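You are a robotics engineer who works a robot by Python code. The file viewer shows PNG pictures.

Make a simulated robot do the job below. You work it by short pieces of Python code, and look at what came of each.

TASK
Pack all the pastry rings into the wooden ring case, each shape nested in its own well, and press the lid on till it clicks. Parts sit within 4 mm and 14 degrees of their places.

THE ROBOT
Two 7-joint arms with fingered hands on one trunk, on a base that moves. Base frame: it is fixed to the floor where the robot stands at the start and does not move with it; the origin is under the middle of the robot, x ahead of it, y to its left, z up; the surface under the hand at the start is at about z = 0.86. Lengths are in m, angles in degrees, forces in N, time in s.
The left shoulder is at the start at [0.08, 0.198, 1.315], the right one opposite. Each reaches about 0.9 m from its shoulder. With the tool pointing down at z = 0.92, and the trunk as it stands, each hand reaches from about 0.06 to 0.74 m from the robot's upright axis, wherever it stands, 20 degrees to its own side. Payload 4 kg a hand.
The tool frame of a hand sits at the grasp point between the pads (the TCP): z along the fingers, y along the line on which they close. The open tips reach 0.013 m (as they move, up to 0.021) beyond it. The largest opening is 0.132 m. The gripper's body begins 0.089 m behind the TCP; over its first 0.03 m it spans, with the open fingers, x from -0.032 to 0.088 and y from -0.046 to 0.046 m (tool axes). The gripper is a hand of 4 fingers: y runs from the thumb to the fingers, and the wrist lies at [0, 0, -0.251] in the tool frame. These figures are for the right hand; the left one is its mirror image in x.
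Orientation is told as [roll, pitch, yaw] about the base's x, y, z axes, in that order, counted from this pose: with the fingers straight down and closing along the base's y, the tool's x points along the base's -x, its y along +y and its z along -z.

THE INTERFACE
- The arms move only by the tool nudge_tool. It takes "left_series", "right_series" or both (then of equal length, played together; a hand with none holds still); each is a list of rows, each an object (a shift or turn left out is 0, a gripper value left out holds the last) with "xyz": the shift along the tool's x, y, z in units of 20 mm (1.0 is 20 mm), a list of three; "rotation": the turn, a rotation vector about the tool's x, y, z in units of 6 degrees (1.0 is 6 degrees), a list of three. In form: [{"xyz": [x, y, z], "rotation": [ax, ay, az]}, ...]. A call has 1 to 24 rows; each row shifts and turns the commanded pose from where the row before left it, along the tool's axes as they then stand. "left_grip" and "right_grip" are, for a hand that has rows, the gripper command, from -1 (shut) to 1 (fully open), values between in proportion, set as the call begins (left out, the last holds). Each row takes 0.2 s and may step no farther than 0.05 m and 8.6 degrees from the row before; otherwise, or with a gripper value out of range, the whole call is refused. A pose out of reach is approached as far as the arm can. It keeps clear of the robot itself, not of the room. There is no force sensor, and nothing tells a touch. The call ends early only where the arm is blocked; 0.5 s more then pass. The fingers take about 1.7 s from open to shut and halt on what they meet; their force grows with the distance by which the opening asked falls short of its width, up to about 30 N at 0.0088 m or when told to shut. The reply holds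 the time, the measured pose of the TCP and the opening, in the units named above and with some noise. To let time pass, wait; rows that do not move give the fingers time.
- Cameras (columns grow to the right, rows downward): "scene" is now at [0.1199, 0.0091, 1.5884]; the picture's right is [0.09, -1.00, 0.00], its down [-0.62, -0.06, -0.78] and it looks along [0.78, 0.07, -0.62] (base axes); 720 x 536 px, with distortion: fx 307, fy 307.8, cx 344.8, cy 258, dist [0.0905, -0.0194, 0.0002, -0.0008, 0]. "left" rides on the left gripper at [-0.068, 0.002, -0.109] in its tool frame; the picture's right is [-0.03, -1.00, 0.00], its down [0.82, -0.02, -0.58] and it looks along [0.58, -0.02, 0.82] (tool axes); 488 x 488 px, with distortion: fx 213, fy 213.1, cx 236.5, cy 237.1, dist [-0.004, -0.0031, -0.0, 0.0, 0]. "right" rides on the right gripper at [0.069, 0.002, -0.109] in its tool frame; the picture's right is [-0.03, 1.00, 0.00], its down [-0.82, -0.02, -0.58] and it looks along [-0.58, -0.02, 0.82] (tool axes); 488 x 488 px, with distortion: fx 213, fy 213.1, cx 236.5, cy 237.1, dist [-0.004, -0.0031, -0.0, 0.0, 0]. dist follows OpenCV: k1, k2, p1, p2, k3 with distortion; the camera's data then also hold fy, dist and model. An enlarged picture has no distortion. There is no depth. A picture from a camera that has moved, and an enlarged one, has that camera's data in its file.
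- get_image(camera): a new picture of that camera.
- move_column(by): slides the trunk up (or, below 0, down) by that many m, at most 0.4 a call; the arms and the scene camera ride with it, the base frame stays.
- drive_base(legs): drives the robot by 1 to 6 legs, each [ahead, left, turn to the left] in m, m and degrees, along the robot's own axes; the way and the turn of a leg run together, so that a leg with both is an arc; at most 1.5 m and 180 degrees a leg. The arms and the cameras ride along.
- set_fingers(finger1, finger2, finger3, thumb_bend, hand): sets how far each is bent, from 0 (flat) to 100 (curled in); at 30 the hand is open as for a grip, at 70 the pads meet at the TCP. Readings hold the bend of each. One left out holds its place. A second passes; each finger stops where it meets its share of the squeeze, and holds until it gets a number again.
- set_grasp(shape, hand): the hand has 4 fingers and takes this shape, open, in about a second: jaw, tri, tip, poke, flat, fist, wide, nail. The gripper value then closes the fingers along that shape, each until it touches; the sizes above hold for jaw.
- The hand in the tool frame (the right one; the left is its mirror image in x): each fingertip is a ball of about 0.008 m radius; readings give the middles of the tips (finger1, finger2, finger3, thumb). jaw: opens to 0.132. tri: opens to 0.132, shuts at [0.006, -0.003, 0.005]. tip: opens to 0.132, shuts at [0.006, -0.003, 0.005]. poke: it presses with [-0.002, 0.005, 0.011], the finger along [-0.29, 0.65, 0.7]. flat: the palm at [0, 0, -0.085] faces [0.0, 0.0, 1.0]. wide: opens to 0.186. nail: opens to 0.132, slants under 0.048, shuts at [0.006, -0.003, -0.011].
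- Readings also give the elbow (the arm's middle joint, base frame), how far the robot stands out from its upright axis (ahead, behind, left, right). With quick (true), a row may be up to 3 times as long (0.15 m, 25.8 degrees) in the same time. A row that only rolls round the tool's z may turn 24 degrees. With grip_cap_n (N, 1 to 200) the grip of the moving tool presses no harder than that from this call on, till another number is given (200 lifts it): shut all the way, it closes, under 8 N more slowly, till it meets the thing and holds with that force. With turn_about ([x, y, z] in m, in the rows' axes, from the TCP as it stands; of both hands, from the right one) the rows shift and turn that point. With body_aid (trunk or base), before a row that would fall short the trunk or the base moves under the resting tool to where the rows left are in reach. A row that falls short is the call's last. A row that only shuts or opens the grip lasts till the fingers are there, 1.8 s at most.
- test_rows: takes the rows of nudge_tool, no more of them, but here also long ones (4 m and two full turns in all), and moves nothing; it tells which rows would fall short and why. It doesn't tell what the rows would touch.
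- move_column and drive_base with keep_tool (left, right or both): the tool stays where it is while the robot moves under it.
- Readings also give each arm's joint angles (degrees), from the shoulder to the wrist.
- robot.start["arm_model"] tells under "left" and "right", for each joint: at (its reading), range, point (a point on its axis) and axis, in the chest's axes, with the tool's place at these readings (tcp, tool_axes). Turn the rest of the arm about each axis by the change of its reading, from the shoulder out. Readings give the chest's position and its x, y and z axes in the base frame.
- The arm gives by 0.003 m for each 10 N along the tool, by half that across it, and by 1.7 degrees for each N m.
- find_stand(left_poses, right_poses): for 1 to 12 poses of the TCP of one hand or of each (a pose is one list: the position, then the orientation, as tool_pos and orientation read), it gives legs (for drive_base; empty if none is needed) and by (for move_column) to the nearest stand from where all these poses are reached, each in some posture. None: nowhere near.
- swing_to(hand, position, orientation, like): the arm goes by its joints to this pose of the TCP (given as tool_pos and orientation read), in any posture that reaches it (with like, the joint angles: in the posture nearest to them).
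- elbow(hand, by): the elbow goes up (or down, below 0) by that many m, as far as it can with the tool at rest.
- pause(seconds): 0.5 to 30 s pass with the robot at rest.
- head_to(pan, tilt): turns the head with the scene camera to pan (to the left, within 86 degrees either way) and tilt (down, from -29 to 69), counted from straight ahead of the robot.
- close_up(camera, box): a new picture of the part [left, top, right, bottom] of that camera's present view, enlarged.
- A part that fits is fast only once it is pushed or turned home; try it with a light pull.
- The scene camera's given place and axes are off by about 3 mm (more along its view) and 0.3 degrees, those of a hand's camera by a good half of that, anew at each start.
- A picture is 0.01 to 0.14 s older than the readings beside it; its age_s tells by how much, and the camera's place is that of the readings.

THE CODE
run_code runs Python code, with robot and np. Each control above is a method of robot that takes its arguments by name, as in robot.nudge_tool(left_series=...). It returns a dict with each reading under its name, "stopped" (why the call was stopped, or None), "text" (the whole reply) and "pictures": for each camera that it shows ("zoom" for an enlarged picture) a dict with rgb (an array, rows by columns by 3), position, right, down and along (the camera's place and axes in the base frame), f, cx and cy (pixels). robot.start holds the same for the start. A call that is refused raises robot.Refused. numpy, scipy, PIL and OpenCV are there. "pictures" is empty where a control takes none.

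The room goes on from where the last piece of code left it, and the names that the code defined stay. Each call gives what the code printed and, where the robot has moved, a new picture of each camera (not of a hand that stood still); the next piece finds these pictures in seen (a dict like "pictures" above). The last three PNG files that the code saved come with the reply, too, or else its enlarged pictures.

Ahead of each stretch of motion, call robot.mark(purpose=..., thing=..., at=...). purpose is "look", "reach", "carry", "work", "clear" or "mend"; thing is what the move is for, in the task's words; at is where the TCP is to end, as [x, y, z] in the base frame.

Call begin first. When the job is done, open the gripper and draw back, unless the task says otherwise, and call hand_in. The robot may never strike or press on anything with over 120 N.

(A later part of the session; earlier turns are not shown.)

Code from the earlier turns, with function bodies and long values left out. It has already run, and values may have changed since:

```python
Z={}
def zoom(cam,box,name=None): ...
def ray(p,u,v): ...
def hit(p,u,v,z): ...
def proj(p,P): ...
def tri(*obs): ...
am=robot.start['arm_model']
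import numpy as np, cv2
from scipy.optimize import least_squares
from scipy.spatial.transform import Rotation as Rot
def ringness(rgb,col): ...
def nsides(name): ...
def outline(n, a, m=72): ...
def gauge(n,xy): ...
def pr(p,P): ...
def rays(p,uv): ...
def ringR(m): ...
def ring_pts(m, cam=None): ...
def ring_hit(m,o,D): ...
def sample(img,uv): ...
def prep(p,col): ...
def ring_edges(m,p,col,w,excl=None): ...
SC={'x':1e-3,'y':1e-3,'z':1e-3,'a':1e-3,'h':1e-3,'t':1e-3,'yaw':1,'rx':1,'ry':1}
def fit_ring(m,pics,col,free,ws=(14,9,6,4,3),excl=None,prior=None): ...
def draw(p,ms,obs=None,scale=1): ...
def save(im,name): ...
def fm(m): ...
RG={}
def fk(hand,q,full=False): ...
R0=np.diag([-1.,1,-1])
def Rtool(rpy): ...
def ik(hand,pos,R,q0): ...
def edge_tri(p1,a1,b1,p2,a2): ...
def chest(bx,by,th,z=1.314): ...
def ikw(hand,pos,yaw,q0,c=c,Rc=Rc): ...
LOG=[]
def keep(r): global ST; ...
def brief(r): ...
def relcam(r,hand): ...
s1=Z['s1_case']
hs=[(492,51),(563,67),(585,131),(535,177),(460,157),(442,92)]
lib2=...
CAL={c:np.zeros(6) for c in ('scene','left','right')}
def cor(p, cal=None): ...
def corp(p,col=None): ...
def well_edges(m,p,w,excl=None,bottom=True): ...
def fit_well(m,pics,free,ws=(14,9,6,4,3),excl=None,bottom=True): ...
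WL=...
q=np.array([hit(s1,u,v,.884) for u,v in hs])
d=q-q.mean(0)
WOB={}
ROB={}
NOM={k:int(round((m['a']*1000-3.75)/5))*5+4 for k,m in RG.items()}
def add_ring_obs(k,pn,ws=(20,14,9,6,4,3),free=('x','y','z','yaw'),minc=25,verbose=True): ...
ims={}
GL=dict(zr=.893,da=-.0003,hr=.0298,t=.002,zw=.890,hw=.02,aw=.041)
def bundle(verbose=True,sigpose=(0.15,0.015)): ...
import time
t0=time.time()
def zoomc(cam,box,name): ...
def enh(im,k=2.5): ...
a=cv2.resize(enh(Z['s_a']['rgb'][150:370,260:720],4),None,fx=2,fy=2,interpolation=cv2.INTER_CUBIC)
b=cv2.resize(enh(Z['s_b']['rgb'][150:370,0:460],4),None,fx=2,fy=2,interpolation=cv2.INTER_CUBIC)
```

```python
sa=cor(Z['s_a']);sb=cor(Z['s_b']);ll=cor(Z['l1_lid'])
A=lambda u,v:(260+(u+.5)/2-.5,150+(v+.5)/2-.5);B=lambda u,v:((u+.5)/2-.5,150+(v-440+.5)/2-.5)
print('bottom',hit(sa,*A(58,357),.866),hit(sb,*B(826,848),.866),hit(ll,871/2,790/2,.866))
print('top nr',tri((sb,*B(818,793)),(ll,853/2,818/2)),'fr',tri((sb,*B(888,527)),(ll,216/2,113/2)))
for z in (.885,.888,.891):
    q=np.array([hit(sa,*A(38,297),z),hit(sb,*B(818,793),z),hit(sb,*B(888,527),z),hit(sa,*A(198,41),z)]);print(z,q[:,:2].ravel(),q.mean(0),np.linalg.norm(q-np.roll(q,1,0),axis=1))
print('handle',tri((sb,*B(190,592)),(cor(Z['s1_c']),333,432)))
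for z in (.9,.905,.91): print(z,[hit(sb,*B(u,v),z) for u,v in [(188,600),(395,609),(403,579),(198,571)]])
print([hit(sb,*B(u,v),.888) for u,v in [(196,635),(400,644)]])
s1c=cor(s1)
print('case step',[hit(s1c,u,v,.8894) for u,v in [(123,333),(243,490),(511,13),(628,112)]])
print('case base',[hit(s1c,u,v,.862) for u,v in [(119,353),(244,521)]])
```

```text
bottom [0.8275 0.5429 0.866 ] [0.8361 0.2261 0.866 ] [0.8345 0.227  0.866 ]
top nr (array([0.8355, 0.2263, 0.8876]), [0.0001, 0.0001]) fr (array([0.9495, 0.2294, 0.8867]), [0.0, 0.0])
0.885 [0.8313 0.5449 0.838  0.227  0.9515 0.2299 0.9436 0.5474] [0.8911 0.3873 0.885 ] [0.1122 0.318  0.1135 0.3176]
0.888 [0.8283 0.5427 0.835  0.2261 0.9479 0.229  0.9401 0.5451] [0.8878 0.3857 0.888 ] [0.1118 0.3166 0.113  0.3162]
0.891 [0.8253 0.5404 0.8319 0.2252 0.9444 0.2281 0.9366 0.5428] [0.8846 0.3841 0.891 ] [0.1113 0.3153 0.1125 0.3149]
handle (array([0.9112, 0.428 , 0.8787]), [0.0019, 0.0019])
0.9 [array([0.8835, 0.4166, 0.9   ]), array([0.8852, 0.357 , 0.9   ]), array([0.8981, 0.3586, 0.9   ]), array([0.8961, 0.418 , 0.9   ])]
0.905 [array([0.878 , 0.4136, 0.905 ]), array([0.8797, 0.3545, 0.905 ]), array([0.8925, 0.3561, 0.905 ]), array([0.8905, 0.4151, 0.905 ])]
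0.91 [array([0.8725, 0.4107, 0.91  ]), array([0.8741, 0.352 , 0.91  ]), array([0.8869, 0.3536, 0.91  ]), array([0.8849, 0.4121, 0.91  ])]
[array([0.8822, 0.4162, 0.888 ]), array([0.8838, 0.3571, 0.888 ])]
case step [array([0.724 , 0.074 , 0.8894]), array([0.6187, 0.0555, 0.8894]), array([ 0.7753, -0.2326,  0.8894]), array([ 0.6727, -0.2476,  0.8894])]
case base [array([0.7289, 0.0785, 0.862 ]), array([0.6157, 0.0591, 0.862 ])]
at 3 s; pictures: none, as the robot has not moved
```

```python
LID=dict(x=.888,y=.386,yaw=1.4,hx=.0565,hy=.1585,z=.888)
def rot2(a): a=np.radians(a);return np.array([[np.cos(a),-np.sin(a)],[np.sin(a),np.cos(a)]])
def dist_poly(n,a,p):
    p=np.atleast_2d(p)
    if n==0: return np.linalg.norm(p,axis=1)-a
    t=(np.arange(n+1)+.5)*2*np.pi/n;V=np.c_[np.cos(t),np.sin(t)]*a/np.cos(np.pi/n)
    d=np.full(len(p),9.)
    for i in range(n):
        e=V[i+1]-V[i];s=np.clip((p-V[i])@e/(e@e),0,1);d=np.minimum(d,np.linalg.norm(p-V[i]-s[:,None]*e,axis=1))
    return np.where(gauge(n,p)<a,-d,d)
def dist_ring(m,P): return dist_poly(m['n'],m['a'],(P-[m['x'],m['y']])@rot2(m['yaw']))
def dist_lid(P):
    q=np.abs((P-[LID['x'],LID['y']])@rot2(LID['yaw']))-[LID['hx'],LID['hy']]
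    return np.linalg.norm(np.clip(q,0,None),axis=1)+np.minimum(q.max(1),0)
def tip_y(m,yaw,gap):
    ys=np.arange(.074,.0079,-.0001);P=np.c_[np.full(len(ys),.018),ys]@rot2(yaw).T+[m['x'],m['y']]
    d=dist_ring(m,P)-.008-gap;i=np.where(d<0)[0]
    return ys[i[0]] if len(i) else .008
def clearance(k,yaw,left,gap=.004):
    m=RG[k];y0=tip_y(m,yaw,0);y1=tip_y(m,yaw,gap)
    P=np.array([[sx*.018,sy*y] for sx in(-1,1) for sy in(-1,1) for y in (y0,y1)])@rot2(yaw).T+[m['x'],m['y']]
    c=[(dist_ring(RG[j],P).min()-.008,j) for j in left if j!=k]+[(dist_lid(P).min()-.008,'lid')]
    return min(c)+(y0,y1)
order=sorted(RG,key=lambda k:NOM[k])
for k in order:
    m=RG[k];left=[j for j in RG if NOM[j]>=NOM[k]]
    if m['n']==4: c=[(m['yaw']+45*i,'flat' if i%2==0 else 'corner') for i in range(4)]
    elif m['n']==6: c=[(m['yaw']+30*i,'corner' if i%2==0 else 'flat') for i in range(6)]
    else: c=[(15*i,'') for i in range(12)]
    print(k,NOM[k])
    print('   ',' | '.join('%d %s %.0f %s'%(y%180,t,clearance(k,y,left)[0]*1000,clearance(k,y,left)[1][:5]) for y,t in c))
```

```text
rd_orange 14
    0  -0 rd_bl | 15  4 rd_bl | 30  6 rd_bl | 45  1 rd_bl | 60  -2 rd_bl | 75  -2 rd_bl | 90  0 rd_bl | 105  4 rd_bl | 120  6 rd_bl | 135  2 rd_bl | 150  -2 rd_bl | 165  -2 rd_bl
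hx_yellow 14
    164 corner -2 rd_gr | 14 flat 1 rd_gr | 44 corner -6 rd_gr | 74 flat -4 rd_gr | 104 corner 1 rd_gr | 134 flat -7 rd_gr
sq_purple 14
    4 flat 18 rd_ye | 49 corner 19 rd_ye | 94 flat 12 rd_ye | 139 corner 18 rd_ye
sq_blue 19
    169 flat -3 lid | 34 corner -1 lid | 79 flat 7 lid | 124 corner 2 lid
rd_red 19
    0  10 lid | 15  6 lid | 30  3 rd_pu | 45  4 lid | 60  7 lid | 75  10 rd_pu | 90  5 rd_pu | 105  3 rd_pu | 120  5 rd_pu | 135  4 lid | 150  4 lid | 165  6 lid
hx_orange 19
    7 corner 10 rd_pi | 37 flat 2 rd_pi | 67 corner 12 rd_pi | 97 flat 18 rd_pi | 127 corner 7 rd_pi | 157 flat 2 rd_pi
hx_red 24
    43 corner 5 sq_or | 73 flat 9 sq_or | 103 corner 15 lid | 133 flat 7 sq_or | 163 corner 5 sq_or | 13 flat 5 sq_or
sq_green 24
    58 flat 15 hx_pu | 103 corner 21 hx_pu | 148 flat 15 hx_pu | 13 corner 36 hx_pu
rd_pink 24
    0  26 sq_ye | 15  20 sq_re | 30  14 sq_re | 45  9 sq_re | 60  7 sq_re | 75  8 sq_re | 90  14 sq_re | 105  9 sq_re | 120  7 sq_re | 135  8 sq_re | 150  14 sq_re | 165  22 sq_re
rd_purple 29
    0  32 lid | 15  41 lid | 30  37 lid | 45  28 lid | 60  19 lid | 75  13 lid | 90  13 lid | 105  19 lid | 120  15 lid | 135  12 lid | 150  16 lid | 165  23 lid
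hx_pink 29
    168 corner 6 rd_bl | 18 flat 2 rd_bl | 48 corner 5 lid | 78 flat 1 lid | 108 corner 4 lid | 138 flat 4 lid
sq_yellow 29
    169 flat 36 hx_bl | 34 corner 23 hx_bl | 79 flat 11 hx_bl | 124 corner 12 hx_bl
sq_orange 34
    10 flat 26 lid | 55 corner 2 lid | 100 flat 3 lid | 145 corner 9 lid
rd_blue 34
    0  31 lid | 15  21 lid | 30  14 lid | 45  15 lid | 60  22 lid | 75  14 lid | 90  15 lid | 105  23 lid | 120  33 rd_gr | 135  35 rd_gr | 150  41 rd_gr | 165  42 lid
hx_purple 34
    16 corner 15 sq_re | 46 flat 14 sq_re | 76 corner 27 lid | 106 flat 23 lid | 136 corner 18 sq_re | 166 flat 11 sq_re
sq_red 39
    4 flat 19 hx_bl | 49 corner 17 lid | 94 flat 18 lid | 139 corner 19 hx_bl
hx_blue 39
    11 corner 25 sq_re | 41 flat 15 lid | 71 corner 10 lid | 101 flat 8 lid | 131 corner 14 lid | 161 flat 22 sq_re
rd_green 39
    0  -4 lid | 15  -7 lid | 30  -7 lid | 45  -3 lid | 60  3 lid | 75  13 lid | 90  24 lid | 105  15 lid | 120  5 lid | 135  -2 lid | 150  -6 lid | 165  -7 lid
rd_yellow 44
    0  83 lid | 15  96 lid | 30  99 lid | 45  85 lid | 60  72 lid | 75  61 lid | 90  56 lid | 105  57 lid | 120  58 lid | 135  56 lid | 150  60 lid | 165  70 lid
at 3 s; pictures: none, as the robot has not moved
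```

```python
robot.mark(purpose='reach',thing='smallest hexagon ring',at=[0.815,0.169,0.892])
r=keep(robot.set_grasp(shape='tip',hand='left'))
print(r['text'])
```

```text
time_s: 3.8
left_tool_pos: [0.8045, 0.2034, 0.9869]
left_orientation: [-0.2, 0.1, -39.3]
left_width: 0.1321
left_shape: tip
left_bend: [30.0, 30.0, 30.0, 30.0]
left_fingertips: [[-0.0185, 0.0743, 0.0049], [0.0182, 0.074, 0.0045], [0.0184, -0.0743, 0.0051], [-0.0181, -0.0743, 0.005]]
left_joint angles: [25.1, -32.9, 95.5, 55.2, 73.3, -162.9, 138.2]
left_elbow: [0.5259, 0.271, 1.1303]
right_tool_pos: [0.7269, -0.2168, 0.9875]
right_orientation: [0.0, 0.1, -39.2]
right_width: 0.1319
right_shape: jaw
right_bend: [30.0, 30.0, 30.0, 30.0]
right_fingertips: [[0.018, 0.074, 0.0051], [-0.0178, 0.0745, 0.0052], [-0.0182, -0.0742, 0.0048], [0.0184, -0.0732, 0.0051]]
right_joint angles: [-18.0, 43.5, 11.8, 62.7, 105.7, 163.9, 33.8]
right_elbow: [0.458, -0.1156, 1.1263]
trunk travel left (down, up): [-0.724, 0.116]
robot x, y, heading: [0.2631, 0.1926, -39.1]
stands out: [0.677, 0.275, 0.435, 0.282]
chest position: [0.2666, 0.1899, 1.3152]
chest axes: [[0.7737, -0.6335, -0.0023], [0.6335, 0.7737, -0.0008], [0.0023, -0.0009, 1.0]]
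head pan, tilt: [5.2, 38.2]
at 4 s; pictures: scene
```

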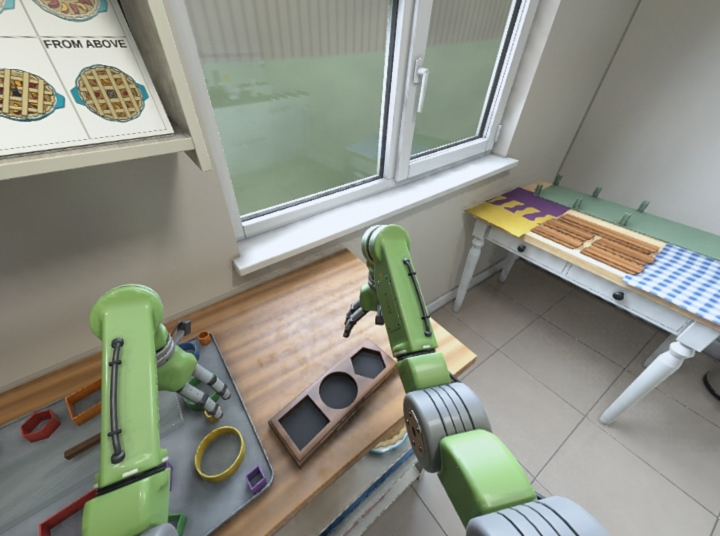

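```python
lib3=r'''
PAIRS={'left':[],'right':[]};CAMNOW={}
def camR(p):
    R=np.array([p['right'],p['down'],p['along']]).T;U,_,Vt=np.linalg.svd(R);return U@Vt
def note(r,pics=None):
    pics=pics or r['pictures']
    for h in ('left','right'):
        if h in pics:
            p=pics[h];CAMNOW[h]=p
            Rt=Rtool(r[h+'_orientation']);PAIRS[h].append((Rt.T@(p['position']-np.array(r[h+'_tool_pos'])),Rt.T@camR(p)))
def mount(h):
    return np.mean([a for a,b in PAIRS[h]],0),Rot.from_matrix([b for a,b in PAIRS[h]]).mean().as_matrix()
def pose(h='left',p=None):
    p=p or CAMNOW[h];t,Rm=mount(h);R=camR(p)@Rm.T;return p['position']-R@t,R
def rpy(R): return Rot.from_matrix(R@R0).as_euler('xyz',degrees=True)
def rows_from(p0,R0_,P,Rs):
    rows=[];p,R=p0,R0_
    for q,Q in zip(P,Rs):
        rows.append({'xyz':[float(v) for v in np.round(R.T@(q-p)/.02,5)],'rotation':[float(v) for v in np.round(np.degrees(Rot.from_matrix(R.T@Q).as_rotvec())/6,5)]});p,R=q,Q
    return rows
def sm(s): s=np.clip(s,0,1);return s*s*(3-2*s)
def curve(p0,p1,zc=None,up=0.,down=0.,rad=.035):
    # dense path: straight up by 'up', rounded corners, level at zc, straight down by 'down'; returns points and the share of the way across
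    p0=np.array(p0,float);p1=np.array(p1,float)
    if zc is None:
        s=np.linspace(0,1,200);return p0+s[:,None]*(p1-p0),s
    D=np.linalg.norm(p1[:2]-p0[:2]);rr=min(rad*2,D/2)/max(D,1e-6);t=np.linspace(0,1,60)[:,None]
    bez=lambda a,b,c:(1-t)**2*np.array(a)+2*t*(1-t)*np.array(b)+t*t*np.array(c);lin=lambda a,b:(1-t)*np.array(a)+t*np.array(b)
    za=min(p0[2]+up,zc);zb=min(p1[2]+down,zc)
    q=np.vstack([lin([0,p0[2]],[0,za]),bez([0,za],[0,zc],[rr,zc]),lin([rr,zc],[1-rr,zc]),bez([1-rr,zc],[1,zc],[1,zb]),lin([1,zb],[1,p1[2]])])
    return np.c_[p0[:2]+q[:,0:1]*(p1[:2]-p0[:2]),q[:,1]],q[:,0]
def plan(p0,Ra,p1,Rb,zc=None,up=0.,down=0.,dyaw=None,n=None,vmax=.047,v0=.012,v1=.008,acc=.016,hold=0,rad=.035):
    P,S=curve(p0,p1,zc,up,down,rad)
    ya=rpy(Ra)[2];yb=rpy(Rb)[2];dy=(yb-ya+180)%360-180
    if dyaw is not None: dy+=360*round((dyaw-dy)/360)
    Rz=lambda a:Rot.from_euler('z',a,degrees=True).as_matrix()
    res=Rot.from_matrix((Rz(dy)@Ra).T@Rb).as_rotvec();ang=np.hypot(dy,np.degrees(np.linalg.norm(res)))*1.02
    ds=np.maximum(np.linalg.norm(np.diff(P,axis=0),axis=1),np.diff(S)*ang/8.3*vmax)+1e-9;L=np.r_[0,np.cumsum(ds)]
    Lm=(L[1:]+L[:-1])/2;v=np.minimum(vmax,np.minimum(np.sqrt(v0**2+2*acc*Lm),np.sqrt(v1**2+2*acc*.7*(L[-1]-Lm))))
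    T=np.r_[0,np.cumsum(ds/v)];n=n or max(1,int(np.ceil(T[-1])))
    tt=np.linspace(0,T[-1],n+1)[1:];Pq=np.c_[[np.interp(tt,T,P[:,i]) for i in range(3)]].T;Sq=np.interp(tt,T,S)
    Rs=[Rz(dy*s)@Ra@Rot.from_rotvec(res*s).as_matrix() for s in Sq]
    return [{'xyz':[0,0,0]}]*hold+rows_from(p0,Ra,Pq,Rs)
def gval(w): return float(np.clip(w/.132*2-1,-1,1))
def nudge(**kw):
    r=keep(robot.nudge_tool(**kw));note(r);p,R=pose('left')
    print('t=%.1f'%r['time_s'],'STOPPED '+str(r['stopped']) if r['stopped'] else '','L',(p*1000).round(1),rpy(R).round(2),'w=%.1f'%(r['left_width']*1000),'j',r['left_joint angles'],'chest z',r['chest position'][2])
    return r
'''
open('lib3.py','w').write(lib3); exec(lib3)
note(robot.start);note(LOG[0],{'left':Z['l1_a'],'right':Z['r1_hex']});note(LOG[1],{'left':Z['l1_a'],'right':Z['r1_hex']})
print(mount('left'),pose('left'),rpy(pose('left')[1]))
m=RG['hx_yellow']
pl,Rl=pose('left');prr,Rr=pose('right')
Rpark=Rtool([0,0,68])@Rot.from_euler('y',-14,degrees=True).as_matrix();print(Rpark[:,2])
c,Rc=chest(.2666,.19,-39.3)
print(ik('right',Rc.T@(np.array([.61,-.39,.99])-c),Rc.T@Rpark,np.array(am['right']['at'])))
rl=plan(pl,Rl,[m['x'],m['y'],.932],Rtool([0,0,m['yaw']-150]))
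rr_=plan(prr,Rr,[.61,-.39,.99],Rpark);n=max(len(rl),len(rr_));print(len(rl),len(rr_))
rl=plan(pl,Rl,[m['x'],m['y'],.932],Rtool([0,0,m['yaw']-150]),n=n);rr_=plan(prr,Rr,[.61,-.39,.99],Rpark,n=n)
t=robot.test_rows(left_series=rl,right_series=rr_);print(t['text'])
```

```text
(array([-0.0694,  0.0022, -0.1093]), array([[-0.0262,  0.816 ,  0.5775],
       [-0.9997, -0.0219, -0.0143],
       [ 0.001 , -0.5776,  0.8163]])) (array([0.8049, 0.2033, 0.9861]), array([[-0.7731,  0.6342, -0.0035],
       [ 0.6342,  0.7731, -0.0015],
       [ 0.0018, -0.0034, -1.    ]])) [ -0.1949   0.1009 -39.3638]
[ 0.0906  0.2243 -0.9703]
(array([  8.9842,  40.8706,  31.0147,  36.7563, 129.9455, 152.3109, -84.9713]), np.float64(0.00022947409941155987))
18 16
every row is in reach
left fingertips at the last pose, as now bent (base frame): [[0.814, 0.093, 0.929], [0.849, 0.102, 0.929], [0.812, 0.245, 0.929], [0.777, 0.236, 0.929]]
right fingertips at the last pose, as now bent (base frame): [[0.531, -0.377, 0.982], [0.544, -0.345, 0.991], [0.682, -0.4, 0.991], [0.669, -0.433, 0.982]]
at 4 s; pictures: scene
```

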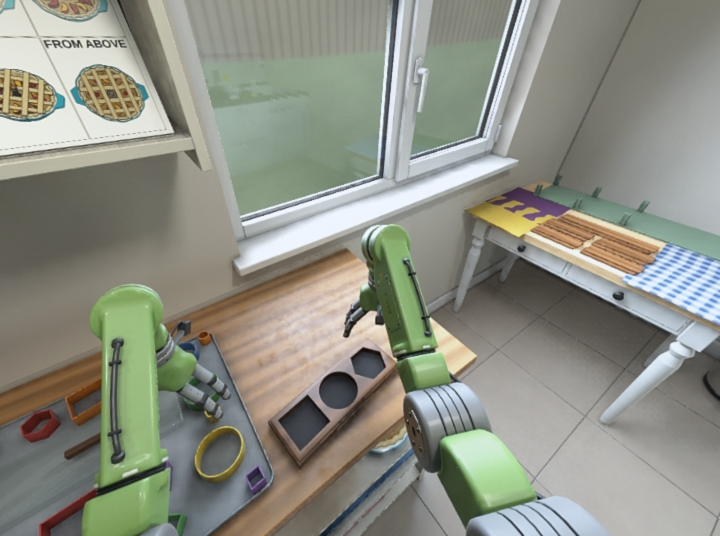

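```python
robot.mark(purpose='reach',thing='smallest hexagon ring',at=[m['x'],m['y'],0.892])
r=nudge(left_series=rl,right_series=rr_,left_grip=gval(.040))
print(r['text'])
```

```text
t=8.5  L [804.9 203.3 986.1] [ -0.19   0.1  -39.36] w=40.0 j [20.5, -26.2, 81.3, 57.9, 60.1, -148.0, 3.5] chest z 1.3182
time_s: 8.5
left_tool_pos: [0.8125, 0.1696, 0.934]
left_orientation: [0.0, 0.1, -165.4]
left_width: 0.04
left_shape: tip
left_bend: [58.0, 58.0, 58.0, 58.0]
left_fingertips: [[-0.0174, 0.0275, 0.0055], [0.0184, 0.0277, 0.0048], [0.0177, -0.0287, 0.0053], [-0.0179, -0.028, 0.0055]]
left_joint angles: [20.5, -26.2, 81.3, 57.9, 60.1, -148.0, 3.5]
left_elbow: [0.5314, 0.2677, 1.1015]
right_tool_pos: [0.6069, -0.3908, 0.9916]
right_orientation: [0.0, -14.1, 67.9]
right_width: 0.1319
right_shape: jaw
right_bend: [30.0, 30.0, 30.0, 30.0]
right_fingertips: [[0.018, 0.074, 0.0051], [-0.0178, 0.0745, 0.0052], [-0.0182, -0.0742, 0.0048], [0.0184, -0.0732, 0.0051]]
right_joint angles: [9.3, 41.0, 24.9, 46.4, 121.4, 162.4, -93.3]
right_elbow: [0.3873, -0.2215, 1.1562]
left joints allow a turn about the tool's z of: [190.0, -170.0]
right joints allow a turn about the tool's z of: [260.0, -100.0]
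trunk travel left (down, up): [-0.724, 0.116]
robot x, y, heading: [0.2631, 0.1925, -39.1]
stands out: [0.719, 0.275, 0.392, 0.354]
chest position: [0.2684, 0.1891, 1.3182]
chest axes: [[0.7737, -0.6335, -0.0027], [0.6335, 0.7737, 0.0], [0.0021, -0.0017, 1.0]]
head pan, tilt: [5.2, 38.2]
at 8 s; pictures: scene, right, left
```

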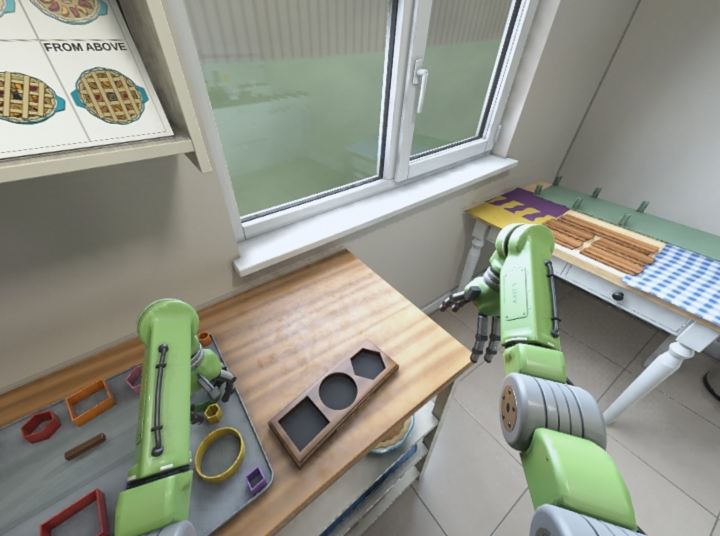

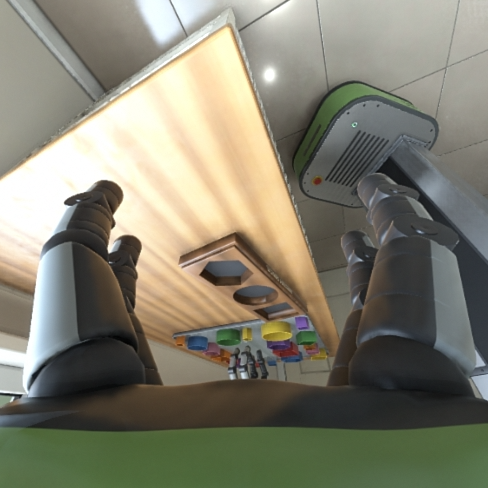

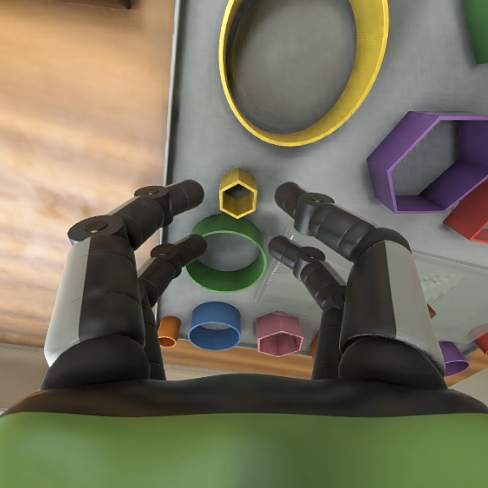

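```python
print(r['pictures'].keys())
def nudge(**kw):
    r=keep(robot.nudge_tool(**kw))
    pics={h:robot.get_image(camera=h)['pictures'][h] for h in ('left','right') if h+'_series' in kw}
    note(r,pics);p,R=pose('left')
    print('t=%.1f'%r['time_s'],'STOPPED '+str(r['stopped']) if r['stopped'] else '','L',(p*1000).round(1),rpy(R).round(2),'w=%.1f'%(r['left_width']*1000),'j',r['left_joint angles'],'chest z',r['chest position'][2])
    return r
note(r,seen);print(pose('left')[0],rpy(pose('left')[1]),PAIRS['left'][-1][0],pose('right')[0])
zoomc('left',[158,110,318,310],'l2_a')
zoomc('right',[205,315,287,397],'r2_a')
zoomc('scene',[165,345,265,435],'s2_a')
```

```text
dict_keys([])
[0.8152 0.1705 0.9332] [  -0.118     0.0377 -165.3728] [-0.0654  0.0022 -0.1083] [ 0.6063 -0.3898  0.9929]
at 8 s; pictures: 039_zoom.png, 040_zoom.png, 041_zoom.png
```

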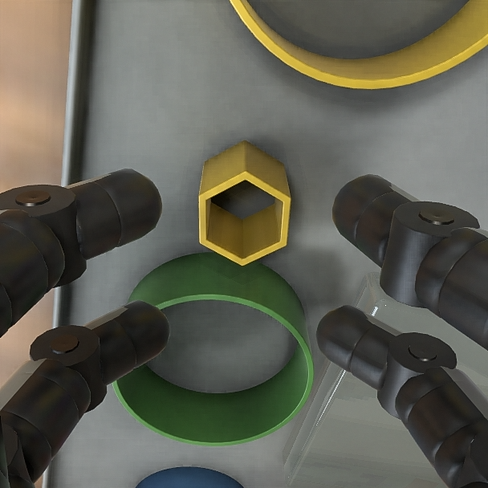

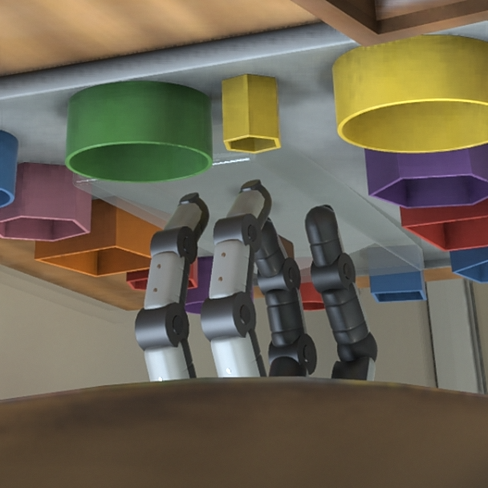

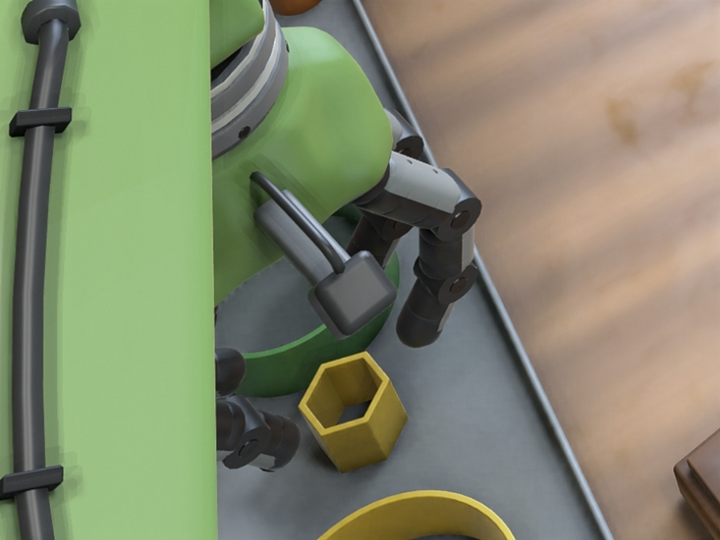

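```python
zoomc('left',[200,0,488,230],'l2_b')
zoomc('left',[150,280,330,380],'l2_c')
zoomc('right',[170,215,330,345],'r2_b')
zoomc('scene',[10,350,160,480],'s2_b')
for k,pn in [('hx_yellow','l2_a'),('rd_green','l2_a'),('rd_yellow','l2_b'),('hx_purple','l2_b'),('rd_blue','l2_c'),('hx_pink','l2_c'),('rd_green','r2_a'),('hx_yellow','r2_a'),('hx_yellow','s2_a')]:
    print('     ',fm(RG[k]));add_ring_obs(k,pn,ws=(9,6,4,3))
for k in WL:
    p=corp(Z['r2_b']);mm,obs=fit_well(WL[k],[p],['x','y','yaw'],ws=(9,6,4,3));print(k,fm(mm));WOB[(k,'r2_b')]=obs[0]
# fingertips as read, drawn in the hand picture
p=cor(Z['l2_a']);tp,tR=pose('left');im=cv2.resize(p['rgb'],None,fx=2,fy=2,interpolation=cv2.INTER_CUBIC)
def ball_outline(p,C,r=.008):
    d=C-p['position'];L=np.linalg.norm(d);d/=L;a=np.cross(d,[0,0,1.]);a/=np.linalg.norm(a);b=np.cross(d,a);t=np.linspace(0,2*np.pi,48)[:,None]
    return pr(p,C-d*r*r/L+(a*np.cos(t)+b*np.sin(t))*r*np.sqrt(1-(r/L)**2))
for f in ST['left_fingertips']:
    for u,v in (ball_outline(p,tp+tR@np.array(f))+.5)*2-.5: cv2.circle(im,(int(round(u)),int(round(v))),1,(0,255,255),-1)
save(im,'tips.png')
```

```text
x=814.6 y=169.0 z=895.5 a=13.9 h=29.6 t=2.2 yaw=-15.7 rms=0.13 n=228/228
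hx_yellow l2_a x=817.2 y=171.4 z=894.9 a=13.9 h=29.6 t=2.2 yaw=-15.5 rms=0.13 n=117/135 True
      x=881.3 y=175.8 z=895.5 a=38.9 h=29.6 t=2.2 yaw=0.0 rms=0.19 n=207/227
rd_green l2_a x=884.0 y=178.3 z=894.5 a=38.9 h=29.6 t=2.2 yaw=0.0 rms=0.11 n=113/147 True
      x=726.1 y=178.3 z=895.5 a=43.9 h=29.6 t=2.2 yaw=0.0 rms=0.23 n=253/262
rd_yellow l2_b x=728.8 y=180.4 z=894.7 a=43.9 h=29.6 t=2.2 yaw=0.0 rms=0.14 n=108/114 True
      x=753.3 y=300.2 z=895.5 a=33.9 h=29.6 t=2.2 yaw=16.8 rms=0.15 n=410/475
hx_purple l2_b x=755.6 y=302.5 z=894.5 a=33.9 h=29.6 t=2.2 yaw=17.1 rms=0.16 n=117/124 True
      x=1005.7 y=193.7 z=895.5 a=33.9 h=29.6 t=2.2 yaw=0.0 rms=0.16 n=133/134
rd_blue l2_c x=1008.1 y=196.5 z=894.6 a=33.9 h=29.6 t=2.2 yaw=0.0 rms=0.17 n=112/122 True
      x=999.6 y=280.7 z=895.5 a=28.9 h=29.6 t=2.2 yaw=-11.1 rms=0.26 n=141/141
hx_pink l2_c x=1005.7 y=285.8 z=891.5 a=28.9 h=29.6 t=2.2 yaw=-12.3 rms=1.00 n=84/100 False
      x=881.3 y=175.8 z=895.5 a=38.9 h=29.6 t=2.2 yaw=0.0 rms=0.19 n=207/227
rd_green r2_a x=881.3 y=175.9 z=896.9 a=38.9 h=29.6 t=2.2 yaw=0.0 rms=0.35 n=91/91 True
      x=814.6 y=169.0 z=895.5 a=13.9 h=29.6 t=2.2 yaw=-15.7 rms=0.13 n=228/228
hx_yellow r2_a x=818.2 y=178.2 z=893.6 a=13.9 h=29.6 t=2.2 yaw=-15.4 rms=0.62 n=92/93 False
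      x=814.6 y=169.0 z=895.5 a=13.9 h=29.6 t=2.2 yaw=-15.7 rms=0.13 n=228/228
hx_yellow s2_a x=813.6 y=169.0 z=897.0 a=13.9 h=29.6 t=2.2 yaw=-15.7 rms=0.16 n=111/114 True
sq x=681.9 y=16.0 z=889.4 a=40.9 h=20.0 t=0.0 yaw=9.6 rms=0.31 n=88/95
rd x=698.8 y=-84.3 z=889.4 a=45.9 h=20.0 t=0.0 yaw=0.0 rms=0.43 n=98/98
hx x=716.3 y=-186.6 z=889.4 a=40.9 h=20.0 t=0.0 yaw=9.6 rms=0.48 n=102/102
at 8 s; pictures: tips.png
```

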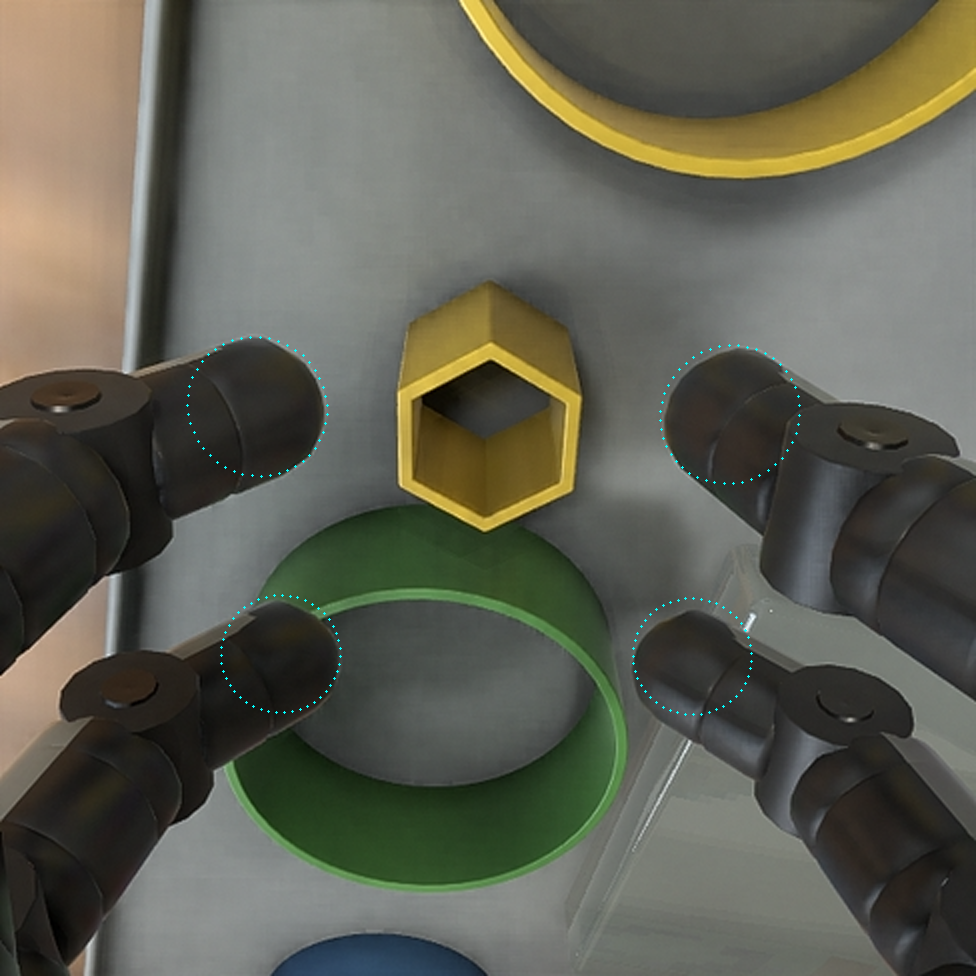

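```python
lib4=r'''
def bundle(verbose=True,sp=(0.02,0.002),iters=4):
    # Gauss-Newton with block derivatives; sp = per-pose freedom (mm, degrees)
    rk=sorted({k for k,_ in ROB});blocks=[('r',k,n,o) for (k,n),o in ROB.items()]+[('w',k,n,o) for (k,n),o in WOB.items()]
    pk=lambda n:(Z[n]['cam'],)+tuple(np.round(Z[n]['position'],4))
    poses=sorted({pk(b[2]) for b in blocks})
    ix={};x=[];pri=[];x0=[]
    def add(key,v,sig,mean=None):
        ix[key]=np.arange(len(x),len(x)+len(v));x.extend(v);pri.extend(sig);x0.extend(v if mean is None else mean)
    add('scene',CAL['scene'],[2,2,4,.25,.25,.25],[0]*6)
    for c in ('left','right'): add(c,CAL[c],[1.3,1.3,2,.15,.15,.15],[0]*6)
    add('gr',[GL[k]*1000 for k in ('zr','da','hr','t')],[100]*4);add('gw',[GL[k]*1000 for k in ('zw','hw','aw')],[100]*3)
    for k in rk: add(('r',k),[RG[k]['x']*1000,RG[k]['y']*1000,RG[k]['yaw']],[100]*3)
    for k in WL: add(('w',k),[WL[k]['x']*1000,WL[k]['y']*1000,WL[k]['yaw']],[100]*3)
    for q in poses: add(q,[0]*6,[sp[0]]*3+[sp[1]]*3)
    x=np.array(x,float);pri=np.array(pri,float);x0=np.array(x0,float)
    def model(t,k,v,g):
        if t=='r': return dict(RG[k],x=v[0]/1e3,y=v[1]/1e3,yaw=v[2] if RG[k]['n'] else 0,z=g[0]/1e3,a=(NOM[k]+g[1])/1e3,h=g[2]/1e3,t=g[3]/1e3)
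        return dict(WL[k],x=v[0]/1e3,y=v[1]/1e3,yaw=v[2] if WL[k]['n'] else 0,z=g[0]/1e3,h=g[1]/1e3,a=(g[2]+(5 if k=='rd' else 0))/1e3)
    def f(b,v):
        t,k,n,(_,i,E,nr,_2)=b;p=cor(Z[n],{Z[n]['cam']:v[:6]})
        return ((pr(p,ring_pts(model(t,k,v[6:9],v[9:]),p['position'])[0][i])-E)*nr).sum(1)
    for it in range(iters):
        H=np.diag(1/pri**2);g=(x-x0)/pri**2;rep=[]
        for b in blocks:
            ic=ix[Z[b[2]]['cam']];ip=ix[pk(b[2])];io=np.r_[ix[(b[0],b[1])],ix['g'+b[0]]]
            v=np.r_[x[ic]+x[ip],x[io]];e=f(b,v)
            J=np.array([(f(b,v+np.eye(len(v))[j]*.01)-e)/.01 for j in range(len(v))]).T
            J=np.c_[J[:,:6],J];ii=np.r_[ip,ic,io];w=1/(1+(e/(.7 if it>1 else 3))**2)/1.5**2
            H[np.ix_(ii,ii)]+=J.T@(J*w[:,None]);g[ii]+=J.T@(w*e);rep.append((b[1],b[2],round(float(np.median(np.abs(e))*1.48),2)))
        x-=np.linalg.solve(H,g)
    sd=np.sqrt(np.diag(np.linalg.inv(H)))
    for c in CAL: CAL[c]=x[ix[c]].copy()
    GL.update(zip(('zr','da','hr','t'),x[ix['gr']]/1e3));GL.update(zip(('zw','hw','aw'),x[ix['gw']]/1e3))
    for k in rk:
        if k not in MOVED: RG[k]=model('r',k,x[ix[('r',k)]],x[ix['gr']])
    for k in WL: WL[k]=model('w',k,x[ix[('w',k)]],x[ix['gw']])
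    if verbose:
        print('poor:',[r for r in rep if r[2]>.45])
        for c in CAL: print(c,CAL[c].round(2),'sd',sd[ix[c]].round(2))
        print({k:round(float(v)*1000,2) for k,v in GL.items()},'sd z',sd[ix['gr']][0].round(2))
        for k in WL: print(k,fm(WL[k]),sd[ix[('w',k)]][:2].round(2))
        if sp[0]>.1:
            for q in poses: print(q[0],np.array(q[1:]),x[ix[q]].round(2))
'''
MOVED=set();open('lib4.py','w').write(lib4); exec(lib4)
t0=time.time();bundle(sp=(.5,.05));print(time.time()-t0);bundle()
print(fm(RG['hx_yellow']))
p=cor(Z['l2_a']);tp,tR=pose('left')
def tool_hit(p,u,v,x):
    o,d=ray(p,u,v);o=tR.T@(o-tp);d=tR.T@d;return o+d*(x-o[0])/d[0]
for u,v,x in [(65,397,-.027),(872,433,-.027),(130,690,.009),(845,703,.009)]: print(tool_hit(p,u/2,v/2,x))
p=cor(Z['l2_b']);pw=cor(dict(CAMNOW['left'],cam='left'))
for u,v,x in [(93,226,-.029)]: print(tool_hit(pw,u,v,x))
```

```text
poor: [('rd_pink', 'l1_b', 0.5)]
scene [-1.89 -3.75  1.53  0.24 -0.01 -0.05] sd [0.81 0.98 1.01 0.05 0.06 0.05]
left [-1.68 -0.8  -0.7  -0.05 -0.01  0.07] sd [0.39 0.66 0.91 0.05 0.06 0.06]
right [-1.6   1.22  4.25 -0.01  0.02  0.07] sd [0.48 0.73 0.9  0.05 0.07 0.06]
{'zr': 895.34, 'da': -0.1, 'hr': 29.66, 't': 2.14, 'zw': 889.41, 'hw': 19.92, 'aw': 40.93} sd z 1.04
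sq x=682.0 y=14.0 z=889.4 a=40.9 h=19.9 t=0.0 yaw=9.5 rms=0.00 n=0/0 [0.32 0.34]
rd x=698.7 y=-85.7 z=889.4 a=45.9 h=19.9 t=0.0 yaw=0.0 rms=0.00 n=0/0 [0.31 0.34]
hx x=715.6 y=-187.3 z=889.4 a=40.9 h=19.9 t=0.0 yaw=9.5 rms=0.00 n=0/0 [0.33 0.37]
left [0.7496 0.1509 1.0422] [-0.17 -0.17 -0.58 -0.01 -0.03  0.05]
left [0.8603 0.1611 1.0953] [-0.07  0.05  0.53  0.01  0.03 -0.04]
right [ 0.5466 -0.0219  1.0964] [-0.06  0.65  0.5  -0.02  0.    0.01]
right [ 0.5698 -0.4759  1.0826] [ 0.02 -0.26  0.14  0.01  0.    0.01]
right [ 0.6753 -0.1731  1.0954] [-0.19 -0.21 -0.37  0.01  0.   -0.01]
scene [0.1199 0.0091 1.5884] [ 0.1  -0.14  0.01  0.    0.01 -0.  ]
scene [0.3625 0.1205 1.5918] [-0.03 -0.03  0.01  0.01 -0.    0.  ]
scene [0.3641 0.1216 1.5884] [-0.18 -0.07  0.01  0.   -0.   -0.  ]
4.166437864303589
poor: [('rd_green', 'l1_a', 0.5), ('rd_yellow', 'l1_b', 0.46), ('hx_purple', 'l1_b', 0.55), ('hx_orange', 'l1_b', 0.64), ('rd_pink', 'l1_b', 0.64), ('hx_purple', 'l2_b', 0.52), ('rd_green', 'r2_a', 0.64), ('rd', 's1_case', 0.47), ('hx', 's1_case', 0.59), ('rd', 'r1_rd', 0.55), ('sq', 'r_b', 1.13), ('rd', 'r_a', 0.73), ('sq', 's_case', 0.74), ('hx', 'r2_b', 0.61)]
scene [-1.97 -6.02 -0.44  0.22  0.02 -0.02] sd [0.48 0.75 0.55 0.02 0.03 0.02]
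left [-2.02  0.51 -2.58 -0.03  0.01  0.12] sd [0.15 0.51 0.69 0.03 0.04 0.03]
right [-1.85  3.06  2.02  0.07 -0.   -0.  ] sd [0.24 0.5  0.68 0.02 0.04 0.04]
{'zr': 897.38, 'da': -0.07, 'hr': 29.67, 't': 2.14, 'zw': 891.69, 'hw': 20.02, 'aw': 41.0} sd z 0.84
sq x=681.7 y=13.8 z=891.7 a=41.0 h=20.0 t=0.0 yaw=9.4 rms=0.00 n=0/0 [0.1  0.09]
rd x=698.6 y=-86.0 z=891.7 a=46.0 h=20.0 t=0.0 yaw=0.0 rms=0.00 n=0/0 [0.11 0.12]
hx x=715.6 y=-187.7 z=891.7 a=41.0 h=20.0 t=0.0 yaw=9.5 rms=0.00 n=0/0 [0.11 0.12]
x=816.3 y=169.4 z=897.4 a=13.9 h=29.7 t=2.1 yaw=-15.8 rms=0.13 n=228/228
[-0.027   0.0444 -0.0144]
[-0.027  -0.035  -0.0187]
[ 0.009   0.0436 -0.0162]
[ 0.009  -0.0413 -0.0162]
[-0.029   0.0527 -0.0494]
at 8 s; pictures: none, as the robot has not moved
```

```python
bundle(sp=(.6,.05),verbose=False)
lib5=r'''
def tip_obs(p,tips,tc,Rc_,w=6):
    # p: zoom of the left camera; tc,Rc_: camera in the tool frame
    prep(p,None);q=dict(p,position=tc,right=Rc_[:,0],down=Rc_[:,1],along=Rc_[:,2]);out=[]
    for j,f in enumerate(tips):
        f=np.array(f);uv=ball_outline(q,f);c=pr(q,f)[0];nr=(uv-c)/np.linalg.norm(uv-c,axis=1,keepdims=True)
        sl=np.radians(np.interp(abs(f[1]),[.01,.028,.074],[45,37,-15]))
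        ax=pr(q,f+np.array([0,np.sign(f[1])*np.sin(sl),-np.cos(sl)])*.01)[0]-c;ax/=np.linalg.norm(ax)
        idx=np.where(nr@ax<-.25)[0];s=np.arange(-w,w+.01,.5);Q=uv[idx,None]+s[None,:,None]*nr[idx,None]
        G=np.gradient(sample(p['lab'],Q)[...,0],axis=1);k=G.argmax(1);g=G.max(1)>1.5
        out.append((j,idx[g],(uv[idx]+s[k][:,None]*nr[idx])[g],nr[idx][g]))
    return out
'''
exec(lib5)
Rm=mount('left')[1]@Rot.from_rotvec(np.radians(CAL['left'][3:])).as_matrix()
tc0=np.array([-.068,.002,-.109])+Rm@CAL['left'][:3]*1e-3;print(tc0)
data=[(Z['l2_a'],ST['left_fingertips']),(Z['l_base'],robot.start['left_fingertips']),(Z['l1_c'],robot.start['left_fingertips']),(Z['l1_lid'],robot.start['left_fingertips']),(Z['l1_b'],robot.start['left_fingertips']),(Z['l_base2'],robot.start['left_fingertips'])]
def solve_tips(data,tc,rad=None):
    for w in (7,4):
        ob=[]
        for p,tips in data:
            H,W=p['rgb'].shape[:2]
            for j,i,E,nr in tip_obs(p,tips,tc,Rm,w):
                g=(E[:,0]>3)&(E[:,0]<W-4)&(E[:,1]>3)&(E[:,1]<H-4)
                if g.sum()>5: ob.append((p,np.array(tips[j]),i[g],E[g],nr[g]))
        def res(x):
            return np.concatenate([((ball_outline(dict(p,position=x[:3]*1e-3,right=Rm[:,0],down=Rm[:,1],along=Rm[:,2]),f,rad or x[3]*1e-3)[i]-E)*nr).sum(1) for p,f,i,E,nr in ob]+[[(x[3]-8)*.01]])
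        r_=least_squares(res,np.r_[tc*1000,8],loss='cauchy');tc=r_.x[:3]*1e-3
    print(r_.x,len(r_.fun),np.median(np.abs(r_.fun)));return tc
solve_tips(data[:1],tc0);solve_tips(data,tc0);solve_tips(data,tc0,.008)
print([a for a,b in PAIRS['left']])
```

```text
[-0.069   0.0036 -0.1091]
[ -67.2708    2.5742 -105.336     8.012 ] 79 0.6311298944049938
[ -68.4212    2.7525 -107.501     7.8392] 233 0.6907575279125527
[ -68.4627    2.8312 -107.2744    8.    ] 232 0.635810670017161
[array([-0.0687,  0.0024, -0.1098]), array([-0.0697,  0.0018, -0.1095]), array([-0.0698,  0.0022, -0.1085]), array([-0.0654,  0.0022, -0.1083])]
at 8 s; pictures: none, as the robot has not moved
```

```python
TC=np.array([-.0685,.003,-.108]);RC=Rm.copy()
lib6=r'''
def pose(h='left',p=None):
    p=p or CAMNOW[h]
    if h=='left':
        q=cor(dict(p,cam='left'));R=camR(q)@RC.T;return q['position']-R@TC,R
    t,Rm_=mount(h);R=camR(p)@Rm_.T;return p['position']-R@t,R
def zoom_on(cam,P,rad,name,margin=6):
    p=cor(dict(CAMNOW[cam] if cam!='scene' else robot.get_image(camera='scene')['pictures']['scene'],cam=cam))
    pts=np.array([np.array(P)+[rad*np.cos(t),rad*np.sin(t),dz] for t in np.arange(12)*np.pi/6 for dz in (0,-.03)])
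    uv=proj(p,pts);lo=uv.min(0)-margin;hi=uv.max(0)+margin;H,W=p['rgb'].shape[:2];c=(lo+hi)/2
    hw=max((hi-lo)[0],(hi-lo)[1]*W/H,W/6)/2;hh=hw*H/W;hw=min(hw,W/2);hh=min(hh,H/2)
    c=np.clip(c,[hw,hh],[W-hw,H-hh])
    return zoomc(cam,[c[0]-hw,c[1]-hh,c[0]+hw,c[1]+hh],name)
def finger_excl(tp,tR,tips,extra=.002):
    caps=[]
    for f in tips:
        f=np.array(f);sg=np.sign(f[1]);sl=np.radians(np.interp(abs(f[1]),[.01,.028,.05,.074],[45,37,17,-15]))
        k1=f+np.array([0,sg*np.sin(sl),-np.cos(sl)])*.026;k2=np.array([f[0],sg*.056,-.05]);k3=np.array([f[0],sg*.036,-.09])
        for a,b,r_ in ((f,k1,.0085),(k1,k2,.0105),(k2,k3,.013)):
            for s in np.linspace(0,1,8): caps.append(np.r_[tp+tR@(a+s*(b-a)),r_+extra])
    caps=np.array(caps)
    def ex(p,uv,P):
        o=p['position'];D=P-o;L=np.linalg.norm(D,axis=1);D=D/L[:,None];V=caps[:,:3]-o;s=D@V.T
        d2=(V*V).sum(1)[None]-s*s
        return ((d2<caps[:,3]**2)&(s<L[:,None]+.012)).any(1)
    return ex
def rad_of(m): return m['a']/(np.cos(np.pi/m['n']) if m['n'] else 1)
def see_ring(k,m,free=('x','y','z','yaw'),prior={'z':.001},ws=(14,9,6,4,3),show=None,cam='left'):
    p=corp(zoom_on(cam,[m['x'],m['y'],m['z']],rad_of(m)+.006,'tmp_'+cam),k[3:]);tp,tR=pose()
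    mm,obs=fit_ring(m,[p],k[3:],list(free),ws=ws,prior=prior,excl=finger_excl(tp,tR,ST['left_fingertips']))
    if show: save(draw(p,[mm],obs),show)
    return mm
def near_yaw(y,ref,step): return y+step*round((ref-y)/step)
'''
open('lib6.py','w').write(lib6); exec(lib6)
k='hx_yellow';m=see_ring(k,RG[k]);print(fm(RG[k]),'\n',fm(m))
tp,tR=pose();print(tp,rpy(tR))
tgt=np.array([m['x'],m['y'],m['z']-.001]);Rt=Rtool([0,0,m['yaw']-150])
robot.mark(purpose='reach',thing='smallest hexagon ring',at=tgt.tolist())
r=nudge(left_series=plan(tp,tR,tgt,Rt));print(tgt,r['left_tool_pos'])
m2=see_ring(k,m,show='a.png');tp,tR=pose();print(fm(m2),'in tool',tR.T@([m2['x'],m2['y'],m2['z']]-tp)*1000)
```

```text
x=816.0 y=169.4 z=895.3 a=13.9 h=29.7 t=2.1 yaw=-15.7 rms=0.13 n=228/228 
 x=816.4 y=170.0 z=894.9 a=13.9 h=29.7 t=2.1 yaw=-15.6 rms=0.23 n=113/134
[0.8146 0.1695 0.9343] [  -0.118     0.0377 -165.3728]
t=9.4  L [815.5 168.8 894. ] [  -0.14   -0.01 -165.96] w=40.0 j [20.7, -23.9, 72.1, 60.9, 54.2, -140.4, -3.1] chest z 1.3183
[0.8164 0.17   0.8939] [0.815, 0.1692, 0.8939]
x=815.7 y=167.9 z=895.4 a=13.9 h=29.7 t=2.1 yaw=-15.7 rms=0.20 n=110/122 in tool [-0.0004  0.9019 -1.3555]
at 9 s; pictures: scene, left, a.png
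```

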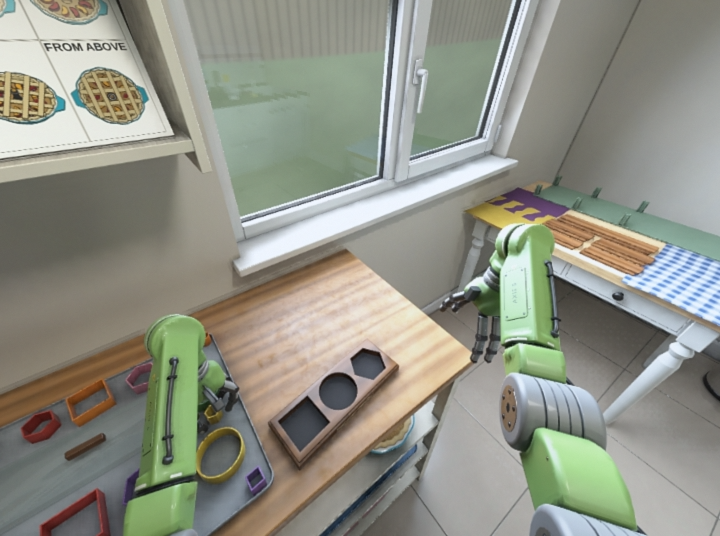

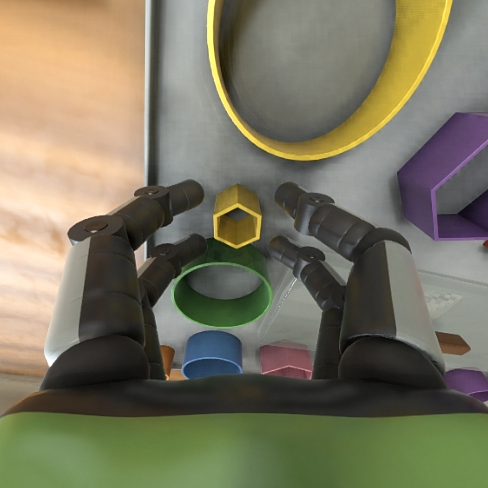

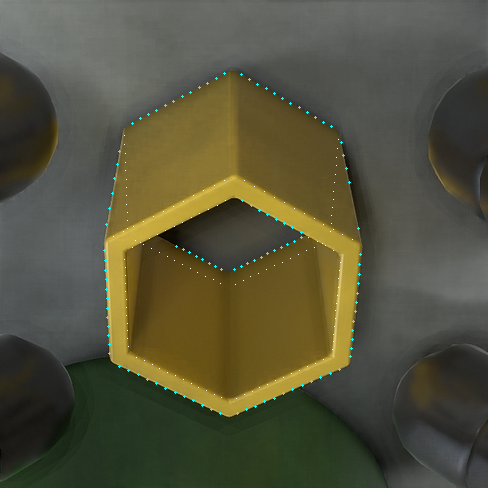

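```python
r=nudge(left_series=[{'xyz':[0,0,0]}],left_grip=-1,grip_cap_n=8);print(r['left_fingertips'],r['left_bend'])
def in_tool(m):
    tp,tR=pose();return tR.T@(np.array([m['x'],m['y'],m['z']])-tp),tR.T@ringR(m)
m3=see_ring(k,m2,free=('x','y','z','yaw','rx','ry'),prior={'z':.002,'rx':2,'ry':2},show='a.png');print(fm(m3),'in tool',in_tool(m3)[0]*1000)
```

```text
t=11.5  L [815.  169.4 895.4] [  -0.08    0.03 -165.99] w=0.0 j [20.7, -24.0, 72.2, 61.0, 54.2, -140.4, -3.1] chest z 1.3183
[[-0.0182, 0.0133, 0.0043], [0.0178, 0.0103, 0.0071], [0.0181, -0.0084, 0.0067], [-0.019, -0.0055, 0.0069]] [67.0, 68.0, 69.0, 70.0]
x=817.0 y=168.0 z=893.8 a=13.9 h=29.7 t=2.1 yaw=-5.3 rx=0.7 ry=-0.2 rms=0.12 n=42/53 in tool [1.6145 1.8395 1.6287]
at 12 s; pictures: scene, left, a.png
```

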